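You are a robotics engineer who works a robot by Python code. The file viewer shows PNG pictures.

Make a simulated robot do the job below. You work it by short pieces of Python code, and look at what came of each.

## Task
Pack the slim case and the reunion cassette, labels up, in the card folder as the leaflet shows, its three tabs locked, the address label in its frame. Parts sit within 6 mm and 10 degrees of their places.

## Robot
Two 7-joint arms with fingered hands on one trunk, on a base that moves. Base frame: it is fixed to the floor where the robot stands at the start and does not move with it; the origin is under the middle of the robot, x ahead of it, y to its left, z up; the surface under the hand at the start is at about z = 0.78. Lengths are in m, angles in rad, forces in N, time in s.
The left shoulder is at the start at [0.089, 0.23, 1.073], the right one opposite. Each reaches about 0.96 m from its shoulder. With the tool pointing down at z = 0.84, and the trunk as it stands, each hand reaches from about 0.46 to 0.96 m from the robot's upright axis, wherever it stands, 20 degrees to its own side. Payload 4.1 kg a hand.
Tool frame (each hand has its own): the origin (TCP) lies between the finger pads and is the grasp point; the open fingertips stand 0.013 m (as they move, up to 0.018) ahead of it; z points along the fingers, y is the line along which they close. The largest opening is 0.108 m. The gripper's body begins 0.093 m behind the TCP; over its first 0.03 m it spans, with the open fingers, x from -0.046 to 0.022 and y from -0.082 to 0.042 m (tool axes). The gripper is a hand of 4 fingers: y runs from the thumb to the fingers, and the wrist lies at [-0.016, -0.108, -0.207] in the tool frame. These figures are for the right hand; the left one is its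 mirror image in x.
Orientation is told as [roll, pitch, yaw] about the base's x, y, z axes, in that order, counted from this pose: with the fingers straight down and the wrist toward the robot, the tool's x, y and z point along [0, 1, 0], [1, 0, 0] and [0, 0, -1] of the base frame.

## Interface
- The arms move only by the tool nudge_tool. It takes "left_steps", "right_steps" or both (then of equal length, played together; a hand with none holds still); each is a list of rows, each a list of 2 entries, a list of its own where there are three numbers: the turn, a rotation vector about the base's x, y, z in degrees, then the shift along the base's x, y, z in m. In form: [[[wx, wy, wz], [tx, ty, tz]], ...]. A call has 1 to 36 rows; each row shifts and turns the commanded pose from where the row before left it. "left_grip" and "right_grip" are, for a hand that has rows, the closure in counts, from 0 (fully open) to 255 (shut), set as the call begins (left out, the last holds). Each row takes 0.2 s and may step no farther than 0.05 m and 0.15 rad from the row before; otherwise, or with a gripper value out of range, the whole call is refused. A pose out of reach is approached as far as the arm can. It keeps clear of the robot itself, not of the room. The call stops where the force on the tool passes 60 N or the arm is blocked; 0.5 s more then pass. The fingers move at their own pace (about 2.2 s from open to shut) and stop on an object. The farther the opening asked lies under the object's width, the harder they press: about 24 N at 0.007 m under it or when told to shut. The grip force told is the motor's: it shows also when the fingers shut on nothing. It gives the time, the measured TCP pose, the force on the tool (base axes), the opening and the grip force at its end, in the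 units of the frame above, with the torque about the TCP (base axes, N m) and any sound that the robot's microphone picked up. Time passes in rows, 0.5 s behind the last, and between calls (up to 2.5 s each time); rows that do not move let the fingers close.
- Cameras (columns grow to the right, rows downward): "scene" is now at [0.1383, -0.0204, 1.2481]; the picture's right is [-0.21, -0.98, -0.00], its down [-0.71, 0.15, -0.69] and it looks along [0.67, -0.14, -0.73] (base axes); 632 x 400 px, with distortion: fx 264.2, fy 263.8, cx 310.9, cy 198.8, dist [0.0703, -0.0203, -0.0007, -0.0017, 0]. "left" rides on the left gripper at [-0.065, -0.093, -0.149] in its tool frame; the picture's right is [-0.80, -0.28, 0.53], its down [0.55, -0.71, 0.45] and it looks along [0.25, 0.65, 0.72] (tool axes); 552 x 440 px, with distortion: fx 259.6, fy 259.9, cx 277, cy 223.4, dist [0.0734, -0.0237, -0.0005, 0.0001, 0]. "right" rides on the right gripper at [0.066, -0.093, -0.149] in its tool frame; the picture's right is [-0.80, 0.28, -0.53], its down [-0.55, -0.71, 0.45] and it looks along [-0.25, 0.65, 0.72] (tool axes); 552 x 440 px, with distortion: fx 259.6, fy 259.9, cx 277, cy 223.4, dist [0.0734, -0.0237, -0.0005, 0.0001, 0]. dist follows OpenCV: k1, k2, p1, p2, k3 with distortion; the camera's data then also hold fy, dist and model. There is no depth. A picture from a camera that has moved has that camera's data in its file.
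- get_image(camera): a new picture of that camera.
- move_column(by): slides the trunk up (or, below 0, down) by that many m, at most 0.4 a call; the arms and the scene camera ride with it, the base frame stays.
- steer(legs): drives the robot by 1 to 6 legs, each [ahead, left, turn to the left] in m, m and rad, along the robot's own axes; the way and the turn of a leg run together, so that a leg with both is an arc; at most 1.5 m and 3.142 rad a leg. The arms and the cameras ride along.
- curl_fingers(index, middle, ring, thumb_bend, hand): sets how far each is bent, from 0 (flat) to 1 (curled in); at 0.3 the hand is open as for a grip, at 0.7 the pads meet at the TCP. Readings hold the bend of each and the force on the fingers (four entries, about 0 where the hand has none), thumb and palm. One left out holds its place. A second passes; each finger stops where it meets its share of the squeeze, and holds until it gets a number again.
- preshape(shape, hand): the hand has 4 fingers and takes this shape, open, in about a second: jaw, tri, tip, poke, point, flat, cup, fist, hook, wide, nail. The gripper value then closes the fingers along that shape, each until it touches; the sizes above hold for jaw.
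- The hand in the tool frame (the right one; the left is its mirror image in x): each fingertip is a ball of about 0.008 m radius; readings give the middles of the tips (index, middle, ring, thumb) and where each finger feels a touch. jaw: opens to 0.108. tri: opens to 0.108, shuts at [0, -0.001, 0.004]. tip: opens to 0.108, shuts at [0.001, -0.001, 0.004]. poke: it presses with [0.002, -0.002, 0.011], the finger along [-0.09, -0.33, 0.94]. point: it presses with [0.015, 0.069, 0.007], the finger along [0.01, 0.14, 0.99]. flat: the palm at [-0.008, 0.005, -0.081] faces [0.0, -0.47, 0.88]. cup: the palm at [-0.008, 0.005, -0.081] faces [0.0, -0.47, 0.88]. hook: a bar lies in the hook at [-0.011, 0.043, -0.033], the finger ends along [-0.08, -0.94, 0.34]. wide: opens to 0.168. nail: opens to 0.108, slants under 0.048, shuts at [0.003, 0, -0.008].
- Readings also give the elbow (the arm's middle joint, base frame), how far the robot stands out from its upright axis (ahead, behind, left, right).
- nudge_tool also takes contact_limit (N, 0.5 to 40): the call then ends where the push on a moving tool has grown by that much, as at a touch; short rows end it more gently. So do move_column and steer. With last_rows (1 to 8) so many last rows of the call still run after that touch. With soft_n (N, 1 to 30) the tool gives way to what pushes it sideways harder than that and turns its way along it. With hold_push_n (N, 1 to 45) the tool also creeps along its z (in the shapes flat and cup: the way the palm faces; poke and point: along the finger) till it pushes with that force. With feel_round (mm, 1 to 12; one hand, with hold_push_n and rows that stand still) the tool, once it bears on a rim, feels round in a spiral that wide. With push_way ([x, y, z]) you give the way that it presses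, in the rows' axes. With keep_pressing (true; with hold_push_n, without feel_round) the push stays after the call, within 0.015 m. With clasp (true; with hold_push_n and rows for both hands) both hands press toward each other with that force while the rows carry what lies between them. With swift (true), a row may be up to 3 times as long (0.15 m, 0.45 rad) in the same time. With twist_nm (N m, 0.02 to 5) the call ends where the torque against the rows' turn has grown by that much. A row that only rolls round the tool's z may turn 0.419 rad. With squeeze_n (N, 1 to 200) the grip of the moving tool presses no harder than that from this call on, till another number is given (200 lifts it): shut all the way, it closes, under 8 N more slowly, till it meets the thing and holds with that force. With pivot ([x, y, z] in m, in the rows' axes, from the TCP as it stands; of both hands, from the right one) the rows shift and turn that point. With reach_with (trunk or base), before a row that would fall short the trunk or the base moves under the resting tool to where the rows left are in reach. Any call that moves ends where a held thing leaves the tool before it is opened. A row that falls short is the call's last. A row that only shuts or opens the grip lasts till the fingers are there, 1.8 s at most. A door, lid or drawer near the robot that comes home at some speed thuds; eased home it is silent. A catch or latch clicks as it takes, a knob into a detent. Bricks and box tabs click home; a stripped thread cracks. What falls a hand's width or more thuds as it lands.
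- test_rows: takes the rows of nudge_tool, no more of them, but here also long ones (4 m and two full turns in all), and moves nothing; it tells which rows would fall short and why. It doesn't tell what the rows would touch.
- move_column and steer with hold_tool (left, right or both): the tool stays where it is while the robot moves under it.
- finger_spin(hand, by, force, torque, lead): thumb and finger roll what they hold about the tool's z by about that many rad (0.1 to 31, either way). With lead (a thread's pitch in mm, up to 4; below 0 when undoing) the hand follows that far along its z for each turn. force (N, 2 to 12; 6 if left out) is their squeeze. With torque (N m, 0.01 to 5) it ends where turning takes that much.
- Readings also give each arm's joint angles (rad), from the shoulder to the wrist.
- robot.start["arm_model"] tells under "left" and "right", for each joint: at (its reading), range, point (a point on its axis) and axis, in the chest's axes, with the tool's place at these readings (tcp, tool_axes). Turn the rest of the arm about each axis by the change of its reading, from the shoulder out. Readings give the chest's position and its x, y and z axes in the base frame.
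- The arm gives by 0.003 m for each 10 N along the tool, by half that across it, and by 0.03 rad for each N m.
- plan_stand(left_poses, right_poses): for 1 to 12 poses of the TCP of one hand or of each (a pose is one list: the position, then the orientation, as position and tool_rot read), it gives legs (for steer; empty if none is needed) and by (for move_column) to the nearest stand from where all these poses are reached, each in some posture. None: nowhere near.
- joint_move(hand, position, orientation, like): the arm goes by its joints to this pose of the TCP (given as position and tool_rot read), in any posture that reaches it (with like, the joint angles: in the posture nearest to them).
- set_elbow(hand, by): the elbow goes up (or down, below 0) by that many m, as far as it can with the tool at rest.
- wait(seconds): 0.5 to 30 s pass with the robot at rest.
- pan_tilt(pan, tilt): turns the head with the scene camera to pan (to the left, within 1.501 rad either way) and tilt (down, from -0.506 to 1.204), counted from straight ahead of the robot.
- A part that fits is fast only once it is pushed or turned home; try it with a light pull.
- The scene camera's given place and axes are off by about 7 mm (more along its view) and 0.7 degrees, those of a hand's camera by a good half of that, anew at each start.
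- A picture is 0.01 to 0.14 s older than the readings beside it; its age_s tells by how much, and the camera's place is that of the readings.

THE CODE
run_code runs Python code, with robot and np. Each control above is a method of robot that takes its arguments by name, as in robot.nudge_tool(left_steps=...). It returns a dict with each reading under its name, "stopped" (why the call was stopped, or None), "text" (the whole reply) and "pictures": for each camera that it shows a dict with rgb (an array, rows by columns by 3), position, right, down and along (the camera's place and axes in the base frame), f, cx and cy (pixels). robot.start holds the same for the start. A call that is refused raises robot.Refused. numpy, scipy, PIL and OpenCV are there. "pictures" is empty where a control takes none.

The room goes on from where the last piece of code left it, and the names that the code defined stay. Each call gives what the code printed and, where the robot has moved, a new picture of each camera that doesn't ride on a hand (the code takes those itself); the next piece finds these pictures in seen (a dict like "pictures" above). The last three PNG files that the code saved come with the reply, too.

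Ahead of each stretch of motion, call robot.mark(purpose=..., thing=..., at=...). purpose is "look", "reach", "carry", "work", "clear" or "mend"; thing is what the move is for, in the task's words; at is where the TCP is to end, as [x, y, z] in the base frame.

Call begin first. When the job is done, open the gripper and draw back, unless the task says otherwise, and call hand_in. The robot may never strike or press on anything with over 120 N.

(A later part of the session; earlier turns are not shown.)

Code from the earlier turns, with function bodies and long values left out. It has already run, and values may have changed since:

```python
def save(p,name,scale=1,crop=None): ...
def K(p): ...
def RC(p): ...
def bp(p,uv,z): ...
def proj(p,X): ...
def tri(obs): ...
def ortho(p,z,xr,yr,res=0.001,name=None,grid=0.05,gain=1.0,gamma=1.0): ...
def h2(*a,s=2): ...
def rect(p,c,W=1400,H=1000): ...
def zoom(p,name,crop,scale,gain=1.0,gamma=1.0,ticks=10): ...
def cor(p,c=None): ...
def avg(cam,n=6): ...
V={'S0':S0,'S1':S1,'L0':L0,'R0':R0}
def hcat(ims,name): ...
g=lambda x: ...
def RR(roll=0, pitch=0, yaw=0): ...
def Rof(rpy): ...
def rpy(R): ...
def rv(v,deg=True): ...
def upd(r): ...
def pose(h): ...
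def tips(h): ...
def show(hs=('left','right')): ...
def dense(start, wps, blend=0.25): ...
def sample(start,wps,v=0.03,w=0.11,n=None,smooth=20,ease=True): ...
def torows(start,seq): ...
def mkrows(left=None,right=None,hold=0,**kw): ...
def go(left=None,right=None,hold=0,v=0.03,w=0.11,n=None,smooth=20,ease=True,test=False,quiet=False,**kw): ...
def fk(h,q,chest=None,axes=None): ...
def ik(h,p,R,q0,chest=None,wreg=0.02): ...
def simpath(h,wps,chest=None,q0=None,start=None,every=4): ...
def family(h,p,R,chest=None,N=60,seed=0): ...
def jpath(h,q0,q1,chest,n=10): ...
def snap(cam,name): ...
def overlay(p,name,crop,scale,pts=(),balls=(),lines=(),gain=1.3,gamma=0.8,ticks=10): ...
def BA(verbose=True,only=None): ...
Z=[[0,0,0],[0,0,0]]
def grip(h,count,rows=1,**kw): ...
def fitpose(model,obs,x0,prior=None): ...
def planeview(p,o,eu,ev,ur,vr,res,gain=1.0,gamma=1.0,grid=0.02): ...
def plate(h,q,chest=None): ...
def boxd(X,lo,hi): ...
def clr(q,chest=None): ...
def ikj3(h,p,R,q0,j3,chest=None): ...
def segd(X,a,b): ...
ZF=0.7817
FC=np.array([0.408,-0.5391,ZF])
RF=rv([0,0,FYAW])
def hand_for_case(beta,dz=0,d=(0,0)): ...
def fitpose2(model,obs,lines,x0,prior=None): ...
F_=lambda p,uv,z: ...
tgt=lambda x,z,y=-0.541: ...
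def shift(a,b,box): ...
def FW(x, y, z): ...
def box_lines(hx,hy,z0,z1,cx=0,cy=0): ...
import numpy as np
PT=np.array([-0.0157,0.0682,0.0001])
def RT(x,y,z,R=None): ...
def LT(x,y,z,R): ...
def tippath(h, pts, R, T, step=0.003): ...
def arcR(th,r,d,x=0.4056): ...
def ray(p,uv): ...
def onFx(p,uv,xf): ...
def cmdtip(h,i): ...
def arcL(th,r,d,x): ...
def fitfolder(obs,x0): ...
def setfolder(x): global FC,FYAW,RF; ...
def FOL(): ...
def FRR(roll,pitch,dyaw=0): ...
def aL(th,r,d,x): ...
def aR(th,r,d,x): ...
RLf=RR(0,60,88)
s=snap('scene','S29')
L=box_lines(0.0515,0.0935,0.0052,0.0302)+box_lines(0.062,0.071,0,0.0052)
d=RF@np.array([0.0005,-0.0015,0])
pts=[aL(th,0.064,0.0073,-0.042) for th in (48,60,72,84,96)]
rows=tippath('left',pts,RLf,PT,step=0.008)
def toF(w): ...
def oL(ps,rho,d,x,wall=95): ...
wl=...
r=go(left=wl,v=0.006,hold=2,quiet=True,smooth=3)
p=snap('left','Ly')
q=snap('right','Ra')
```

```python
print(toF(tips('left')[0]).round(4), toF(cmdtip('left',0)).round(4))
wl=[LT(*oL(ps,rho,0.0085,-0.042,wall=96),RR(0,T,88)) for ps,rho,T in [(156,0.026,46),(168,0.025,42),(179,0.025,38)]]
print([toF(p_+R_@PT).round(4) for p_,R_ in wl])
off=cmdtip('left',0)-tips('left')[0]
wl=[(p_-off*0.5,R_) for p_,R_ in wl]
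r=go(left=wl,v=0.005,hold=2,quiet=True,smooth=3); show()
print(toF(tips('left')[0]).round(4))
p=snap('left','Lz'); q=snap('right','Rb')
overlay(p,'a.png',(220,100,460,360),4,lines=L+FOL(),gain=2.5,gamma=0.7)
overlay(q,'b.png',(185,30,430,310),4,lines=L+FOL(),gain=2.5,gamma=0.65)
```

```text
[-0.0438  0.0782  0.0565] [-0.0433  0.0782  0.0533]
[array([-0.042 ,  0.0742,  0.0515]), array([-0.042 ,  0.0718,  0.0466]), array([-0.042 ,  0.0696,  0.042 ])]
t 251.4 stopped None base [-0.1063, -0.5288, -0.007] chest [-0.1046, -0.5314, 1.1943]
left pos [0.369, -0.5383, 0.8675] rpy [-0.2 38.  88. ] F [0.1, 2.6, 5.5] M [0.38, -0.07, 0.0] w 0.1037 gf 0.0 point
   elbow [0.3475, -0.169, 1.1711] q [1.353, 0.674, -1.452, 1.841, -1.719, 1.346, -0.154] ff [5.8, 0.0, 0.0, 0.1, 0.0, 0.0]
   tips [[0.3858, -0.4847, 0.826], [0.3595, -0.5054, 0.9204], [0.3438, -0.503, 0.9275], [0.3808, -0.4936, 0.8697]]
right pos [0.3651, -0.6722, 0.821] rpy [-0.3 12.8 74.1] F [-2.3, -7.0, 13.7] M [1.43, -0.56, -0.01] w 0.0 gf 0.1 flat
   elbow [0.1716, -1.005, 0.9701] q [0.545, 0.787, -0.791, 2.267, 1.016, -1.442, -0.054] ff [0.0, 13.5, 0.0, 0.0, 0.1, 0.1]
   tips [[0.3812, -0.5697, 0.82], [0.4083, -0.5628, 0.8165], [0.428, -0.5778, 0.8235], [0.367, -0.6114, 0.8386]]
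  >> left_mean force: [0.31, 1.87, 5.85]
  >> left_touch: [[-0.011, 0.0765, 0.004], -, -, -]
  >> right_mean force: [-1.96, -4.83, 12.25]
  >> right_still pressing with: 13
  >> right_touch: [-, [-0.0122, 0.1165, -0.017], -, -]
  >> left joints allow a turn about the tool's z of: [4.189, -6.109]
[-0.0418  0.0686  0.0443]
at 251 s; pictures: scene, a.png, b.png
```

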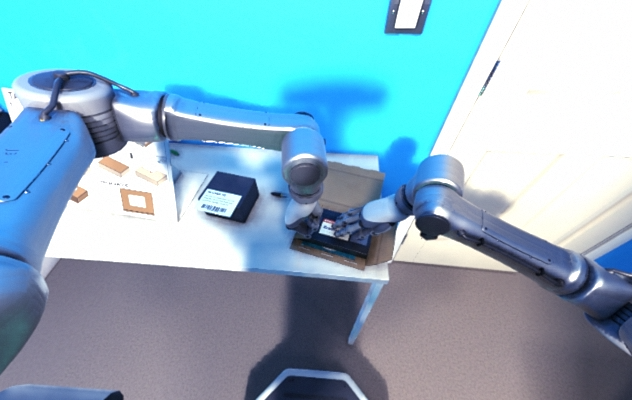

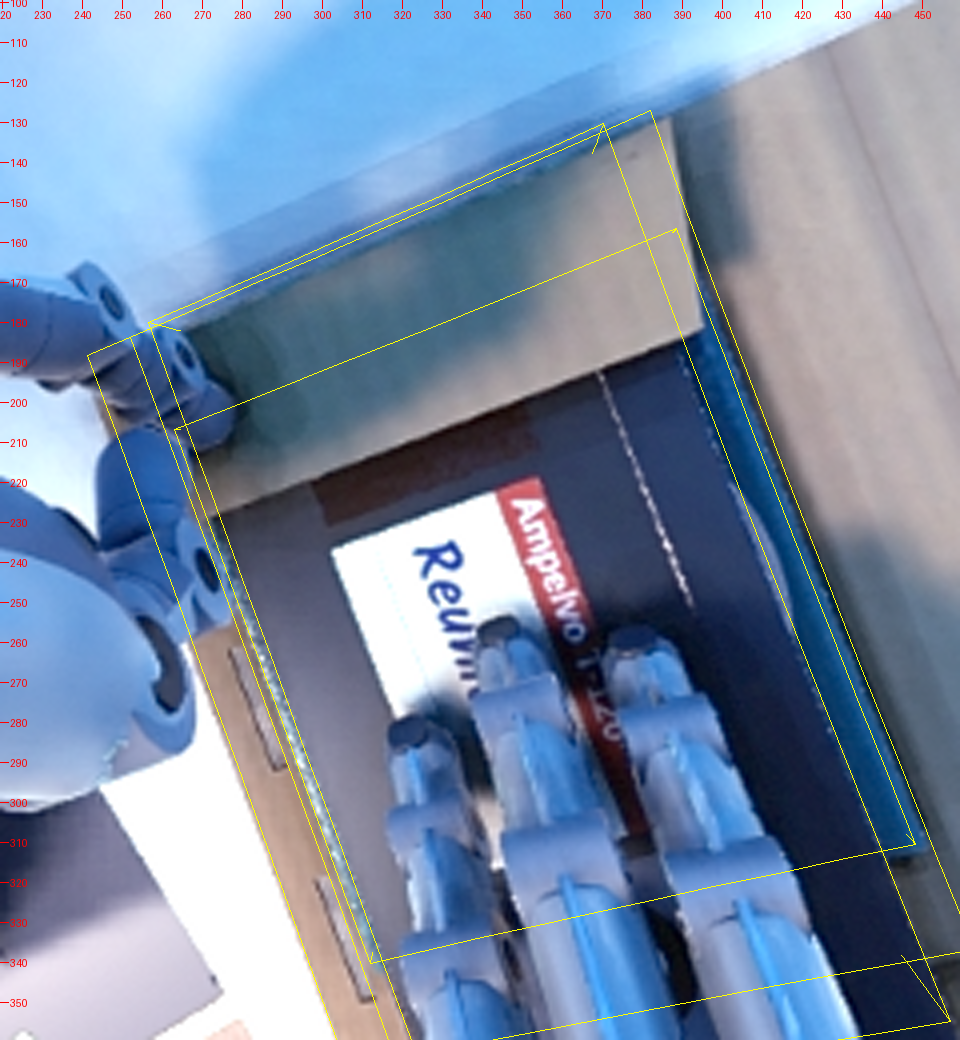

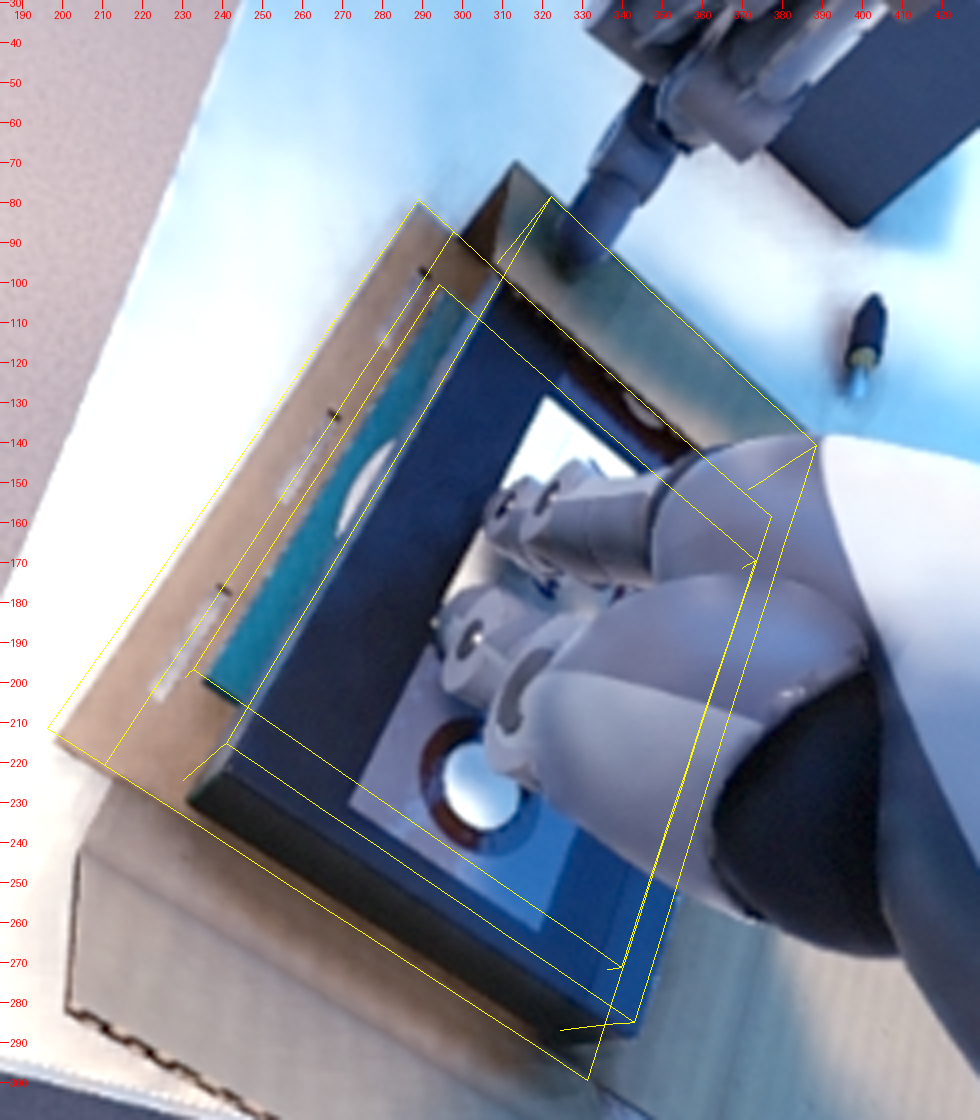

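```python
robot.mark(purpose="mend",thing="reunion cassette, back to its place",at=[0.366,-0.667,0.821])
dl=RF@np.array([0,0.005,0]); dr=RF@np.array([-0.001,0.0052,0])
r=robot.nudge_tool(left_steps=[[[0,0,0],list(dl/4)]]*4+[Z]*2,right_steps=[[[0,0,0],list(dr/4)]]*4+[Z]*2); upd(r); show()
print(toF(tips('left')[0]).round(4))
p=snap('left','M1'); q=snap('right','Rc')
overlay(p,'a.png',(220,100,480,400),4,lines=L+FOL(),gain=2.5,gamma=0.7)
overlay(q,'b.png',(185,30,430,310),4,lines=L+FOL(),gain=2.5,gamma=0.65)
```

```text
t 253.1 stopped None base [-0.1063, -0.5287, -0.007] chest [-0.1045, -0.5312, 1.1943]
left pos [0.3699, -0.5332, 0.8657] rpy [ 0.1 38.1 88.1] F [-0.4, 1.2, 4.5] M [0.36, 0.0, 0.05] w 0.1037 gf 0.0 point
   elbow [0.3465, -0.1639, 1.1734] q [1.349, 0.686, -1.45, 1.843, -1.716, 1.342, -0.166] ff [5.3, 0.1, 0.0, 0.0, 0.1, 0.0]
   tips [[0.3861, -0.48, 0.8236], [0.3605, -0.5002, 0.9186], [0.3449, -0.4978, 0.9257], [0.3817, -0.4885, 0.8678]]
right pos [0.3652, -0.6656, 0.8212] rpy [-0.3 12.5 74.1] F [-0.7, -3.9, 13.3] M [1.31, -0.53, -0.06] w 0.0 gf 0.1 flat
   elbow [0.1743, -1.0012, 0.9694] q [0.55, 0.777, -0.796, 2.264, 1.007, -1.445, -0.045] ff [0.0, 12.4, 0.0, 0.0, 0.1, 0.0]
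   tips [[0.3813, -0.5631, 0.8206], [0.4084, -0.5562, 0.8172], [0.4281, -0.5712, 0.8241], [0.3671, -0.6048, 0.839]]
  >> left_mean force: [-0.83, 1.61, 5.15]
  >> left_touch: [[-0.0116, 0.0746, 0.0055], -, -, -]
  >> right_mean force: [-1.67, -5.99, 13.01]
  >> right_touch: [-, [-0.0121, 0.1162, -0.0157], -, -]
  >> left joints allow a turn about the tool's z of: [4.189, -6.109]
  >> right joints allow a turn about the tool's z of: [1.222, -2.094]
[-0.0428  0.0731  0.0419]
at 253 s; pictures: scene, a.png, b.png
```

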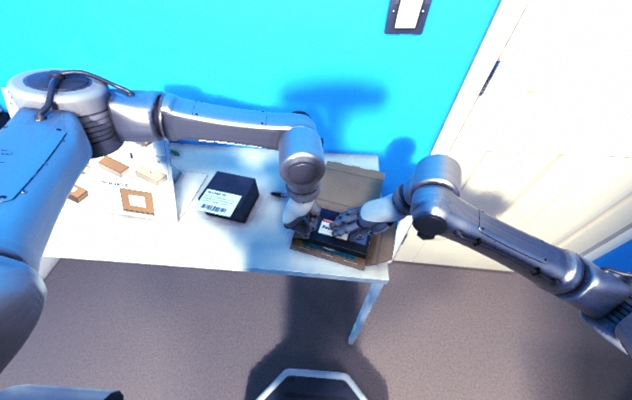

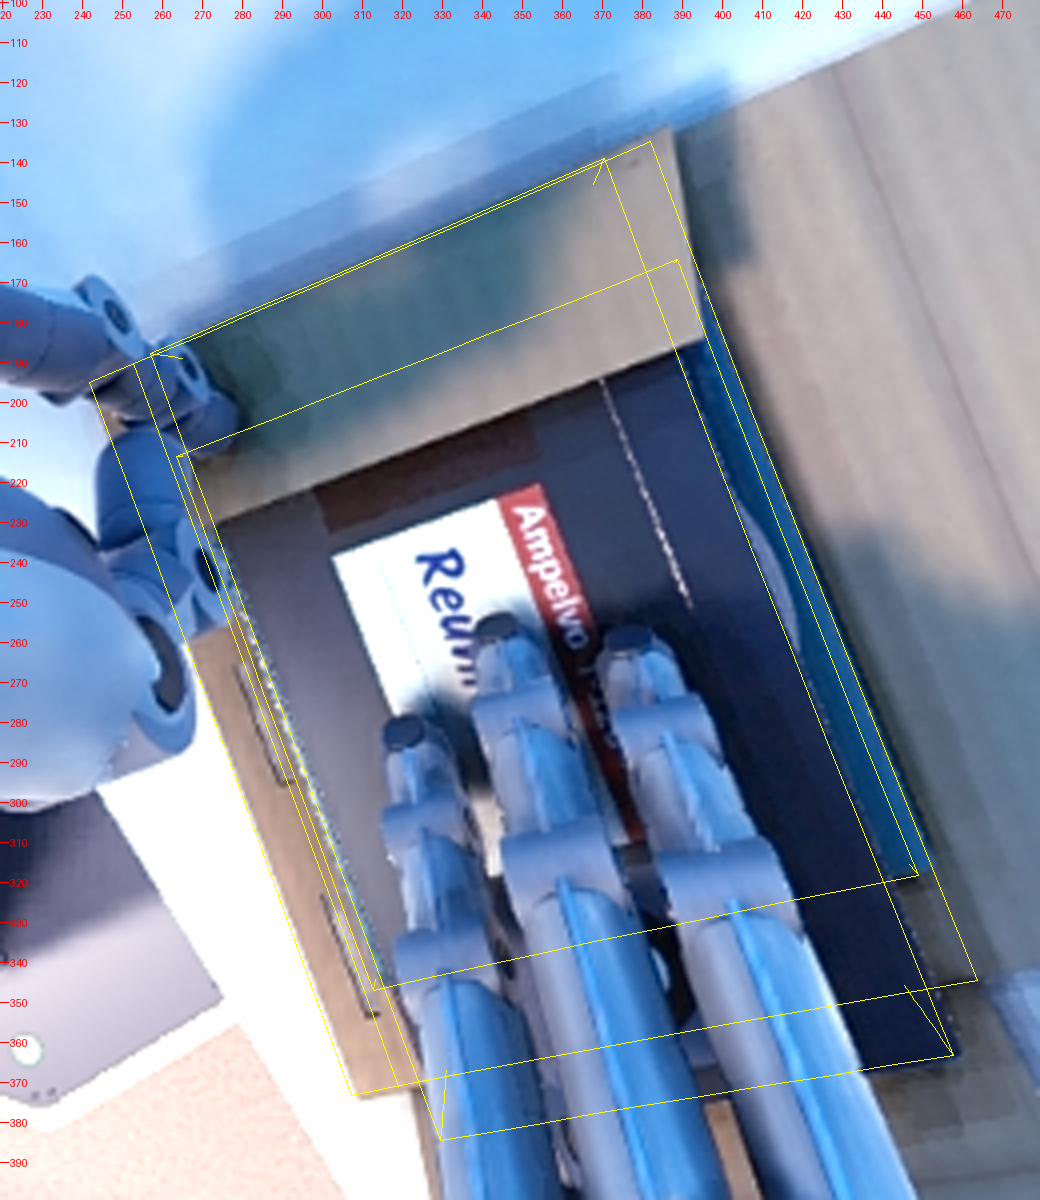

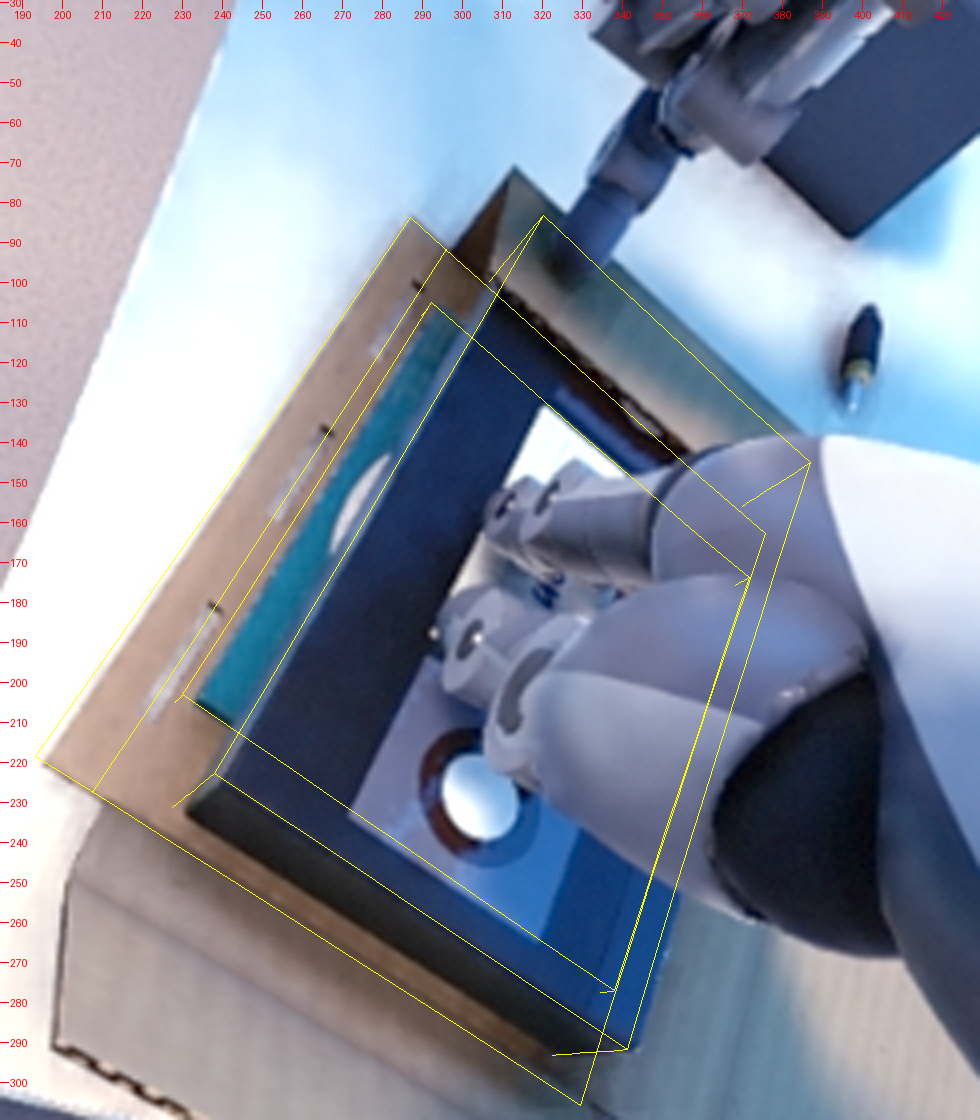

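```python
for k,lip,sl,cb in [('RY',(197,217.3),(233.5,201.5),(233,229)),('RZ',(195,218.5),(233,203.5),(233,227.7)),('Rb',(198,215),(235,200.5),(231,230)),('Rc',(194,220.5),(233,205.3),(231,233))]:
    a=np.array(F_(V[k],[lip],ZF-0.0007)[0]); b=np.array(F_(V[k],[sl],ZF+0.0052)[0]); c=np.array(F_(V[k],[cb],ZF+0.0052)[0])
    o=a-[-0.079,-0.0975]
    print(k,'base off',o.round(4),'slim',(b-o-[-0.062,-0.071]).round(4),'cass',(c-o-[-0.0515,-0.0935]).round(4))
zoom(V['Rc'],'a.png',(185,185,275,260),12,gain=2.5,gamma=0.65)
print(F_(V['M1'],[(396,184),(273.5,229.5),(387,131)],ZF+0.034))
```

```text
RY base off [ 0.0011 -0.0021] slim [0.0004 0.0011] cass [0.0018 0.0021]
RZ base off [ 0.0015 -0.002 ] slim [0.0009 0.0005] cass [0.0009 0.0047]
Rb base off [ 0.0024 -0.0019] slim [0.0008 0.0002] cass [ 0.0003 -0.0018]
Rc base off [ 0.0012 -0.0014] slim [0.0017 0.0012] cass [0.0018 0.0017]
[[0.0567, 0.0528], [-0.0495, 0.0526], [0.0636, 0.0935]]
at 253 s; pictures: a.png
```

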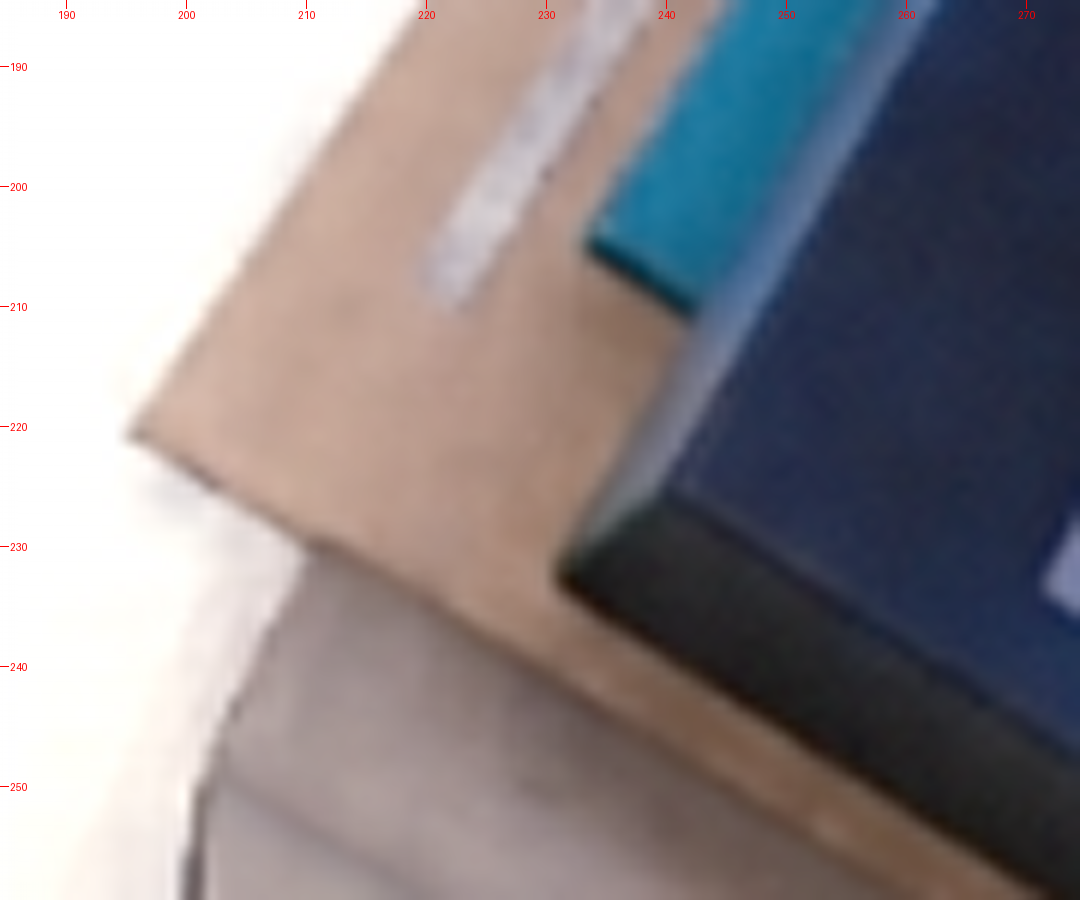

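```python
robot.mark(purpose="work",thing="hold the left flap and cassette down",at=[0.37,-0.533,0.862])
r=robot.nudge_tool(left_steps=[Z]*5,hold_push_n=16,push_way=[0,0,-1],keep_pressing=True); upd(r); show(('left',))
robot.mark(purpose="clear",thing="reunion cassette",at=[0.365,-0.667,0.84])
d=RF@np.array([0,0.0006,0])
r=robot.nudge_tool(right_steps=[[[0,0,0],[0,0,0.003]]]+[[[0,0,0],[d[0],d[1],0.003]]]*3+[[[0,0,0],[0,0,0.012]]]); upd(r)
Rw=FRR(0,-8)
wr=[RT(*FW(0.008,-0.04,0.072),FRR(0,12)),RT(*FW(0.018,-0.13,0.078),FRR(0,4)),RT(*FW(0.02,-0.167,0.068),FRR(0,-3)),RT(*FW(0.02,-0.168,0.04),Rw),RT(*aR(40,0.062,0.0105,0.02),Rw)]
robot.mark(purpose="reach",thing="card folder, right side wall",at=list(np.round(wr[-1][0],3)))
r=go(right=wr,v=0.022,quiet=True,smooth=5); show()
p=snap('left','M2'); q=snap('right','Rd')
overlay(p,'a.png',(220,100,500,440),3.5,lines=L+FOL(),gain=2.5,gamma=0.7)
overlay(q,'b.png',(185,30,430,310),4,lines=L+FOL(),gain=2.5,gamma=0.65)
```

```text
t 254.6 stopped None base [-0.1063, -0.5288, -0.007] chest [-0.1049, -0.5293, 1.1926]
left pos [0.3705, -0.5323, 0.8651] rpy [ 0.2 37.2 88.2] F [-2.2, 1.7, 14.7] M [0.86, -0.11, 0.13] w 0.1037 gf 0.1 point
   elbow [0.3443, -0.1694, 1.1713] q [1.353, 0.677, -1.457, 1.833, -1.719, 1.354, -0.161] ff [15.1, 0.1, 0.0, 0.0, 0.1, 0.1]
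   tips [[0.387, -0.4804, 0.8245], [0.3612, -0.5001, 0.9185], [0.3456, -0.4979, 0.9257], [0.3823, -0.4876, 0.8679]]
  >> left_mean force: [-1.26, 2.27, 11.69]
  >> left_still pressing with: 16
  >> left_touch: [[-0.0109, 0.0716, 0.0072], -, -, -]
  >> right_mean force: [-0.81, -4.86, 11.27]
  >> right_touch: [-, [-0.0126, 0.1162, -0.0172], -, -]
  >> left joints allow a turn about the tool's z of: [4.189, -6.109]
t 259.8 stopped None base [-0.1063, -0.5287, -0.007] chest [-0.104, -0.532, 1.1968]
left pos [0.3697, -0.5339, 0.8643] rpy [ 0.3 37.3 88.4] F [-3.1, -0.9, 15.7] M [0.78, -0.11, 0.16] w 0.1037 gf 0.0 point
   elbow [0.3449, -0.1697, 1.171] q [1.346, 0.675, -1.457, 1.831, -1.723, 1.347, -0.162] ff [14.9, 0.1, 0.0, 0.1, 0.0, 0.0]
   tips [[0.3854, -0.4797, 0.8255], [0.3605, -0.5016, 0.9177], [0.3449, -0.4994, 0.9249], [0.3814, -0.4892, 0.867]]
right pos [0.345, -0.8189, 0.7751] rpy [-0.2 -7.8 74.4] F [0.2, -1.0, -0.6] M [0.04, 0.0, -0.01] w 0.0 gf 0.0 flat
   elbow [0.0123, -1.1008, 1.0041] q [0.082, 1.065, -0.391, 2.131, 1.496, -0.984, -0.759] ff [0.0, 0.0, 0.0, 0.0, 0.1, 0.0]
   tips [[0.3596, -0.7215, 0.8116], [0.3859, -0.7152, 0.8126], [0.4055, -0.7317, 0.8154], [0.344, -0.7677, 0.8124]]
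  >> left_still pressing with: 16
  >> left_touch: [[-0.0112, 0.0734, 0.0051], -, -, -]
  >> right joints allow a turn about the tool's z of: [2.793, -3.84]
at 260 s; pictures: scene, a.png, b.png
```

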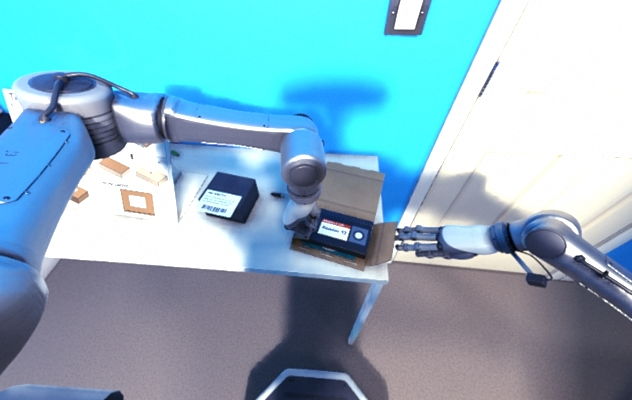

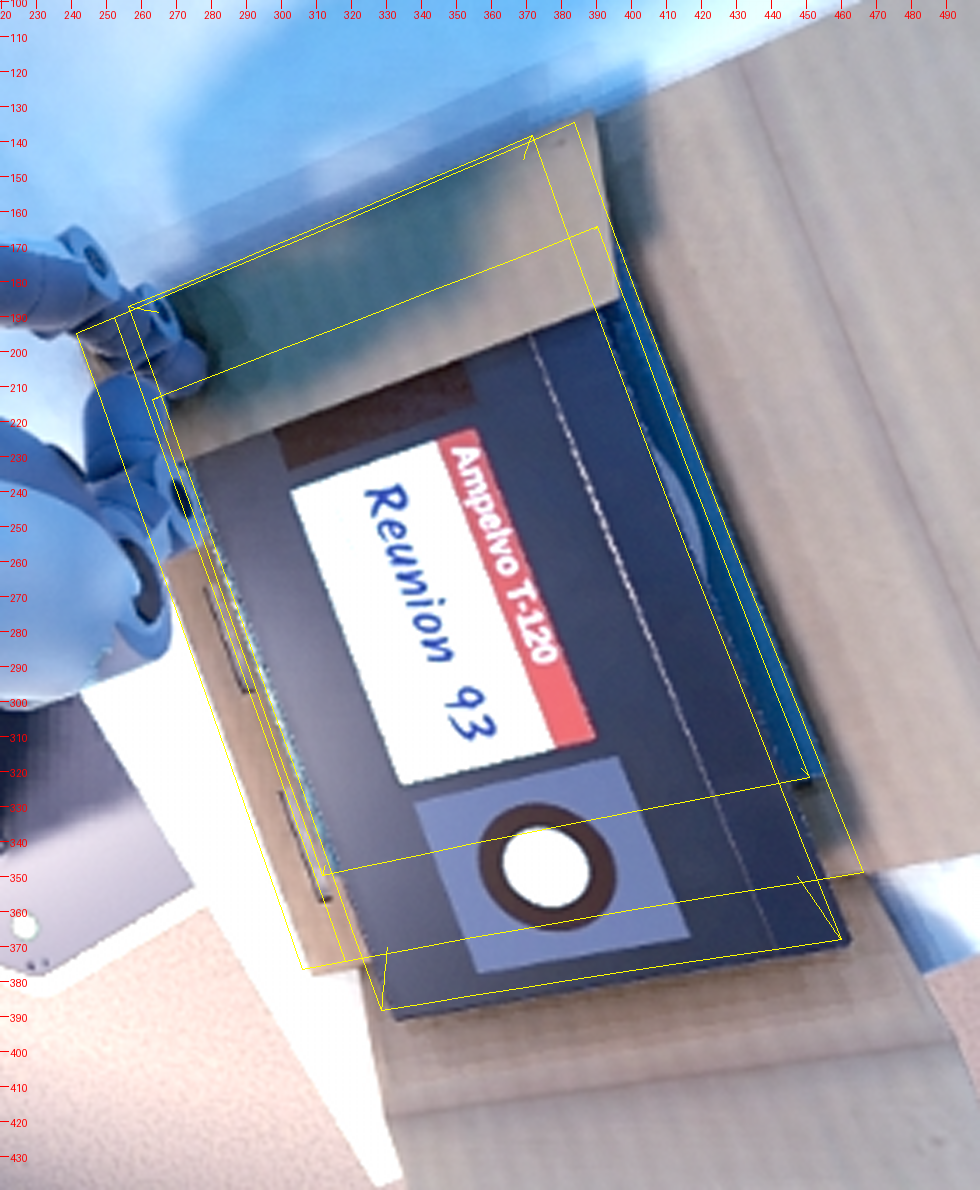

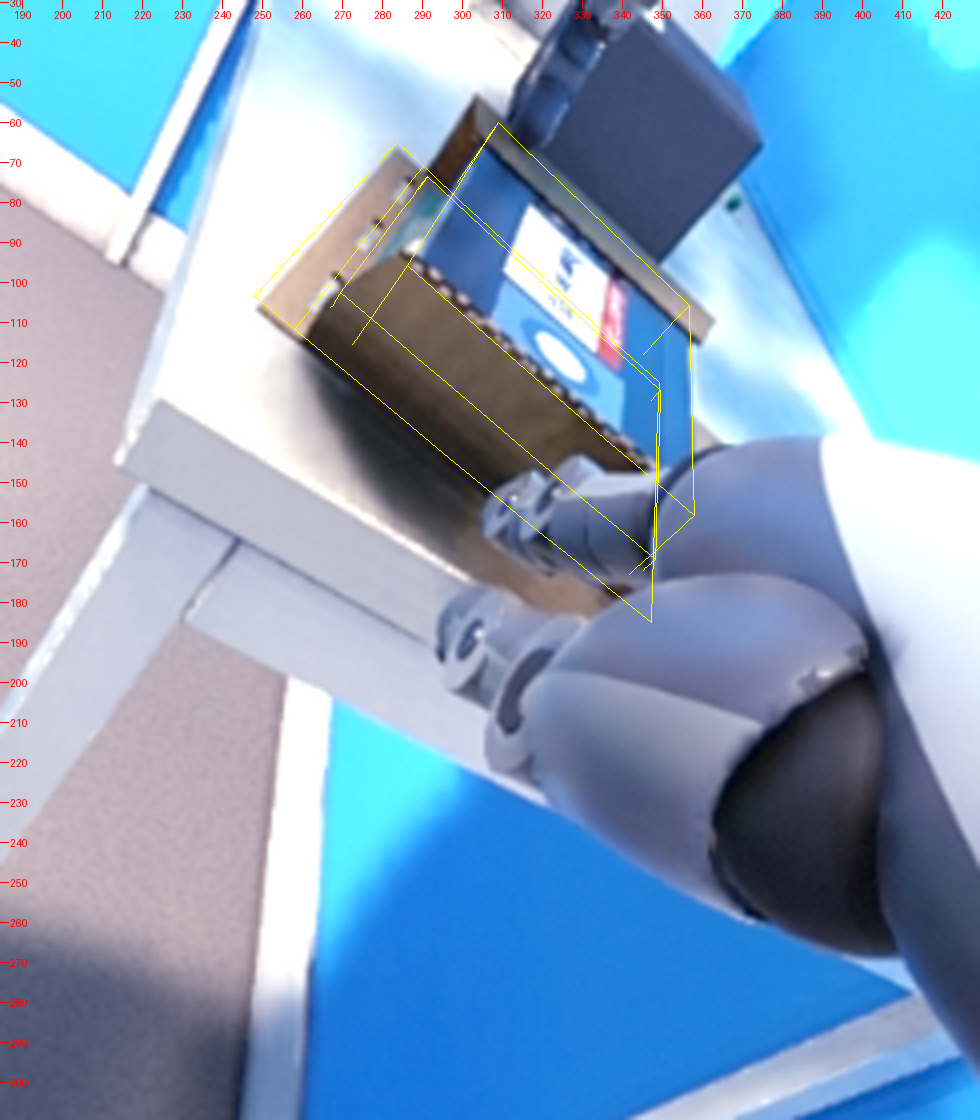

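```python
FC=FW(0.0013,-0.0015,0)
def oR(ps,rho,d,x,wall=95):
    t=np.radians(ps); w=np.radians(wall)
    return FW(x,-(0.098+0.034*np.cos(w)+rho*np.cos(t)+d*np.sin(t)),-0.0007+0.034*np.sin(w)+rho*np.sin(t)-d*np.cos(t))
wr=[RT(*aR(th,0.063,0.0095,0.02),Rw) for th in (52,64,76,88,96)]+[RT(*oR(ps,rho,0.008,0.02),FRR(0,pt)) for ps,rho,pt in [(108,0.029,-7),(120,0.0285,-5),(132,0.028,-3),(144,0.0275,-1)]]
robot.mark(purpose="work",thing="card folder, right side wall and flap",at=list(np.round(RT(*oR(183,0.027,0.007,0.02),FRR(0,5))[0],3)))
r=go(right=wr,v=0.007,hold=2,quiet=True,smooth=3); show()
print(toF(tips('right')[1]).round(4))
p=snap('left','M3'); q=snap('right','Re')
overlay(p,'a.png',(220,100,500,440),3.5,lines=L+FOL(),gain=2.5,gamma=0.7)
overlay(q,'b.png',(185,30,430,310),4,lines=L+FOL(),gain=2.5,gamma=0.65)
```

```text
t 263.5 stopped None base [-0.1063, -0.5287, -0.007] chest [-0.1038, -0.5319, 1.1968]
left pos [0.3709, -0.5317, 0.8655] rpy [-0.1 36.9 88.1] F [-1.3, 2.3, 14.3] M [0.95, -0.13, 0.09] w 0.0 gf 0.1 point
   elbow [0.3467, -0.1706, 1.174] q [1.351, 0.675, -1.459, 1.834, -1.723, 1.354, -0.157] ff [14.5, 0.0, 0.0, 0.0, 0.0, 0.0]
   tips [[0.3898, -0.4758, 0.8241], [0.3614, -0.4998, 0.9191], [0.3458, -0.4976, 0.9261], [0.3827, -0.487, 0.8686]]
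right pos [0.3618, -0.7503, 0.8149] rpy [ 0.1 -1.7 74.3] F [-0.4, -4.5, 1.3] M [0.27, -0.11, -0.06] w 0.0 gf 0.0 flat
   elbow [0.0723, -1.0741, 0.9911] q [0.279, 0.986, -0.529, 2.248, 1.26, -1.129, -0.4] ff [0.2, 4.1, 0.0, 0.0, 0.0, 0.0]
   tips [[0.3777, -0.6528, 0.8375], [0.4034, -0.6442, 0.8394], [0.4236, -0.6597, 0.844], [0.3621, -0.6955, 0.8468]]
  >> left_mean force: [-1.76, 0.33, 14.94]
  >> left_still pressing with: 16
  >> left_touch: [[-0.0116, 0.0772, 0.0037], -, -, -]
  >> right_mean force: [-0.87, -3.69, 1.39]
  >> right_touch: [-, [-0.0078, 0.1234, -0.0191], -, -]
  >> right joints allow a turn about the tool's z of: [2.443, -4.014]
[ 0.0171 -0.0786  0.0577]
at 263 s; pictures: scene, a.png, b.png
```

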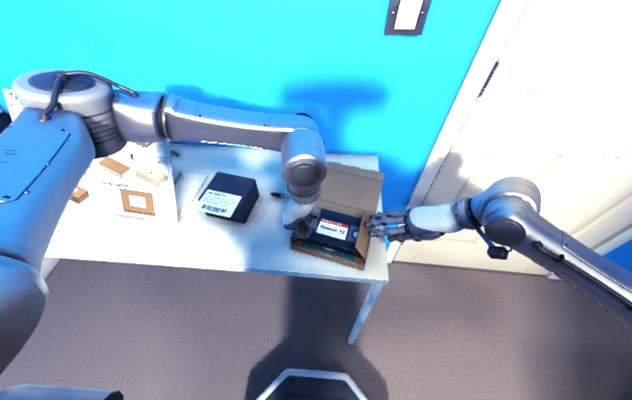

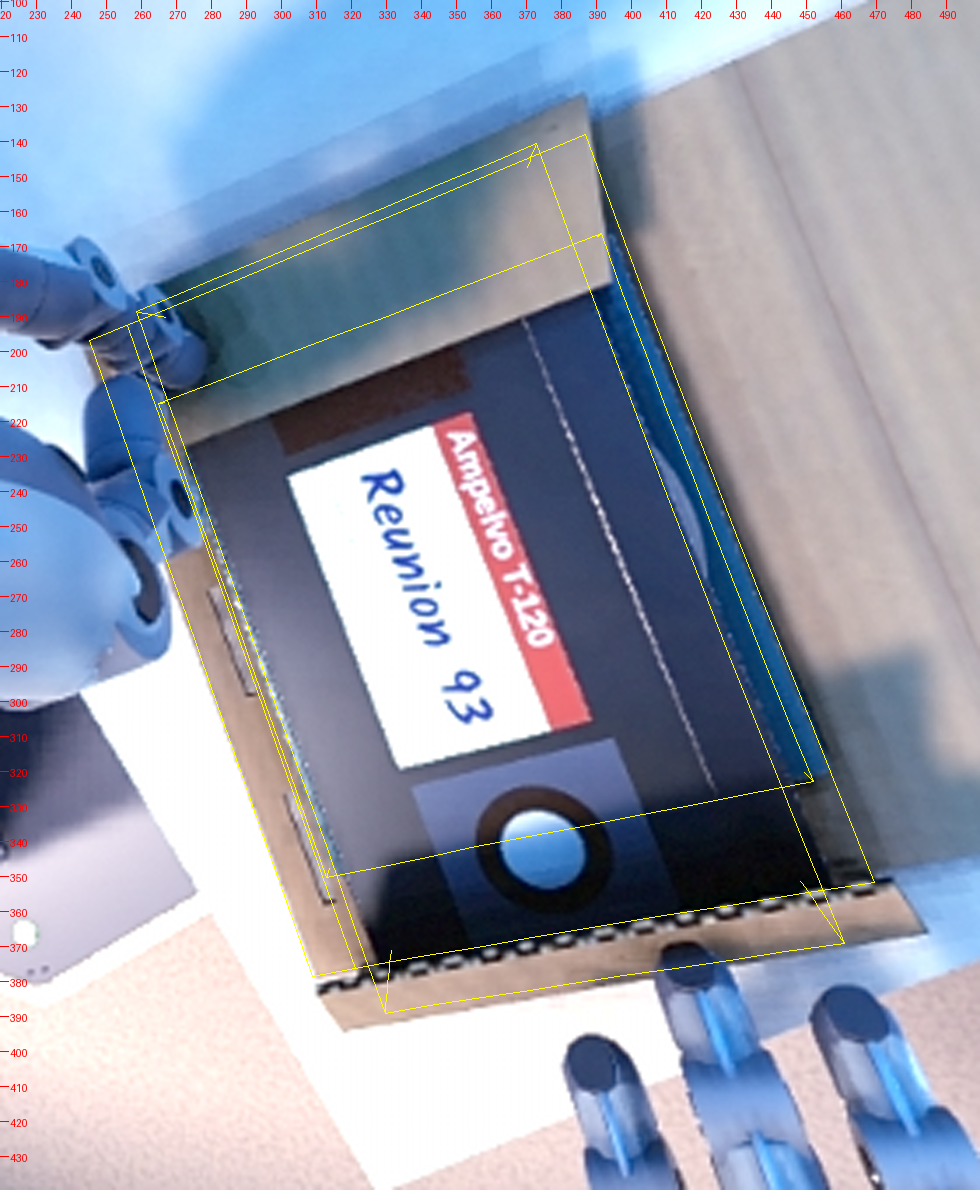

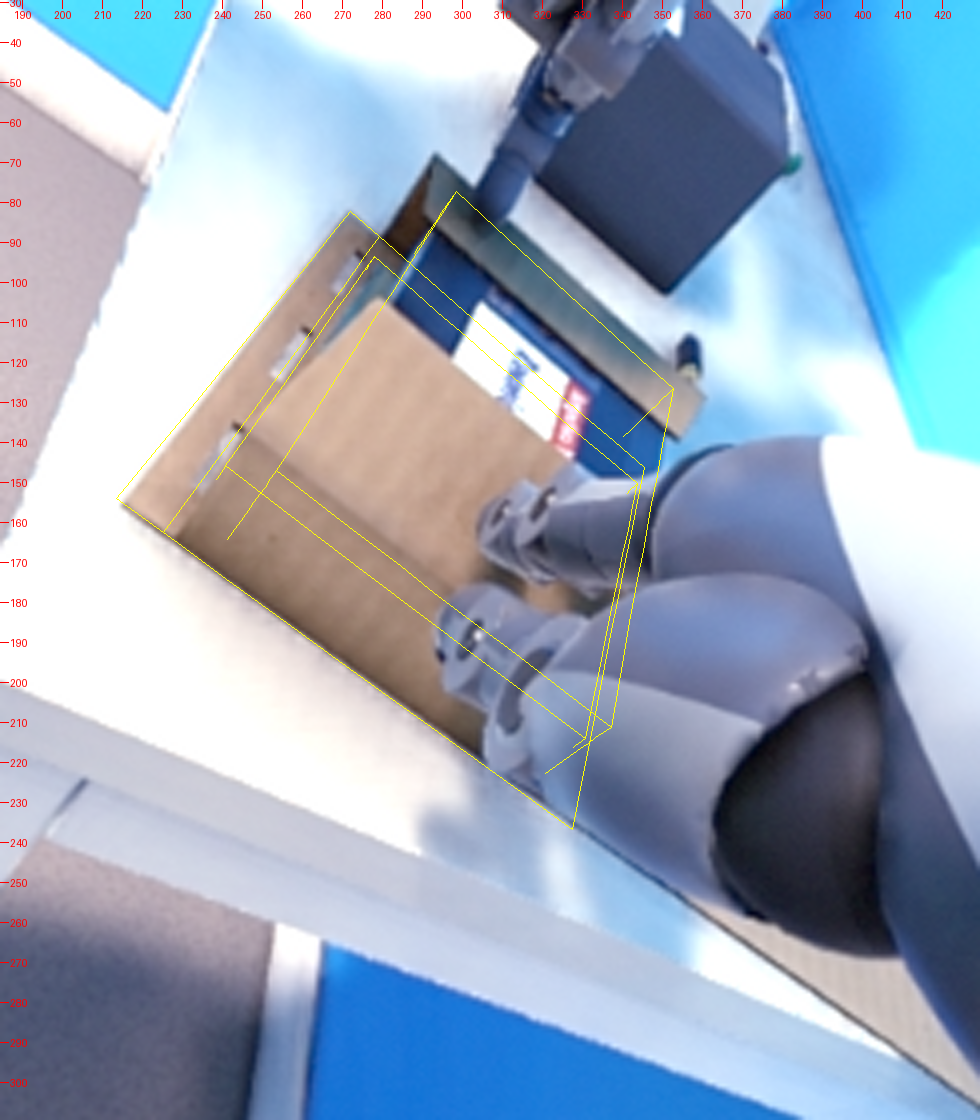

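```python
off=cmdtip('right',1)-tips('right')[1]; print(toF(cmdtip('right',1)).round(4))
wr=[RT(*FW(0.02,-0.0745,0.050),FRR(0,1)),RT(*FW(0.02,-0.073,0.045),FRR(0,3)),RT(*FW(0.02,-0.0725,0.0395),FRR(0,5))]
r=go(right=wr,v=0.005,hold=2,quiet=True,smooth=3); show()
print(toF(tips('right')[1]).round(4))
p=snap('left','M4'); q=snap('right','Rf')
overlay(p,'a.png',(220,100,500,440),3.5,lines=L+FOL(),gain=2.5,gamma=0.7)
overlay(q,'b.png',(185,30,430,310),4,lines=L+FOL(),gain=2.5,gamma=0.65)
```

```text
[ 0.0177 -0.0783  0.0553]
t 265.2 stopped None base [-0.1064, -0.5287, -0.007] chest [-0.1044, -0.5298, 1.197]
left pos [0.3718, -0.5312, 0.8638] rpy [-0.1 36.6 88.1] F [0.2, 3.2, 15.5] M [1.08, -0.19, 0.05] w 0.1037 gf 0.1 point
   elbow [0.3467, -0.1706, 1.174] q [1.353, 0.674, -1.461, 1.831, -1.724, 1.358, -0.159] ff [15.4, 0.1, 0.0, 0.1, 0.0, 0.0]
   tips [[0.3884, -0.4768, 0.8233], [0.3622, -0.4996, 0.9175], [0.3466, -0.4974, 0.9246], [0.3835, -0.4865, 0.8671]]
right pos [0.365, -0.7465, 0.8104] rpy [-0.2  4.5 74.4] F [-1.5, 0.4, 3.1] M [0.46, -0.19, 0.22] w 0.0 gf 0.2 flat
   elbow [0.0958, -1.0667, 0.9908] q [0.349, 0.96, -0.604, 2.244, 1.178, -1.222, -0.319] ff [0.2, 3.9, 0.1, 0.1, 0.1, 0.1]
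   tips [[0.3804, -0.6439, 0.8236], [0.4076, -0.6332, 0.8278], [0.4271, -0.6532, 0.8284], [0.3659, -0.6887, 0.8364]]
  >> left_mean force: [-0.19, 3.99, 16.01]
  >> left_still pressing with: 16
  >> left_touch: [[-0.011, 0.0744, 0.0054], -, -, -]
  >> right_mean force: [-1.65, -0.45, 4.6]
  >> right_touch: [-, [-0.0112, 0.1181, -0.0204], -, -]
  >> right joints allow a turn about the tool's z of: [2.443, -3.491]
[ 0.0182 -0.0669  0.0461]
at 265 s; pictures: scene, a.png, b.png
```

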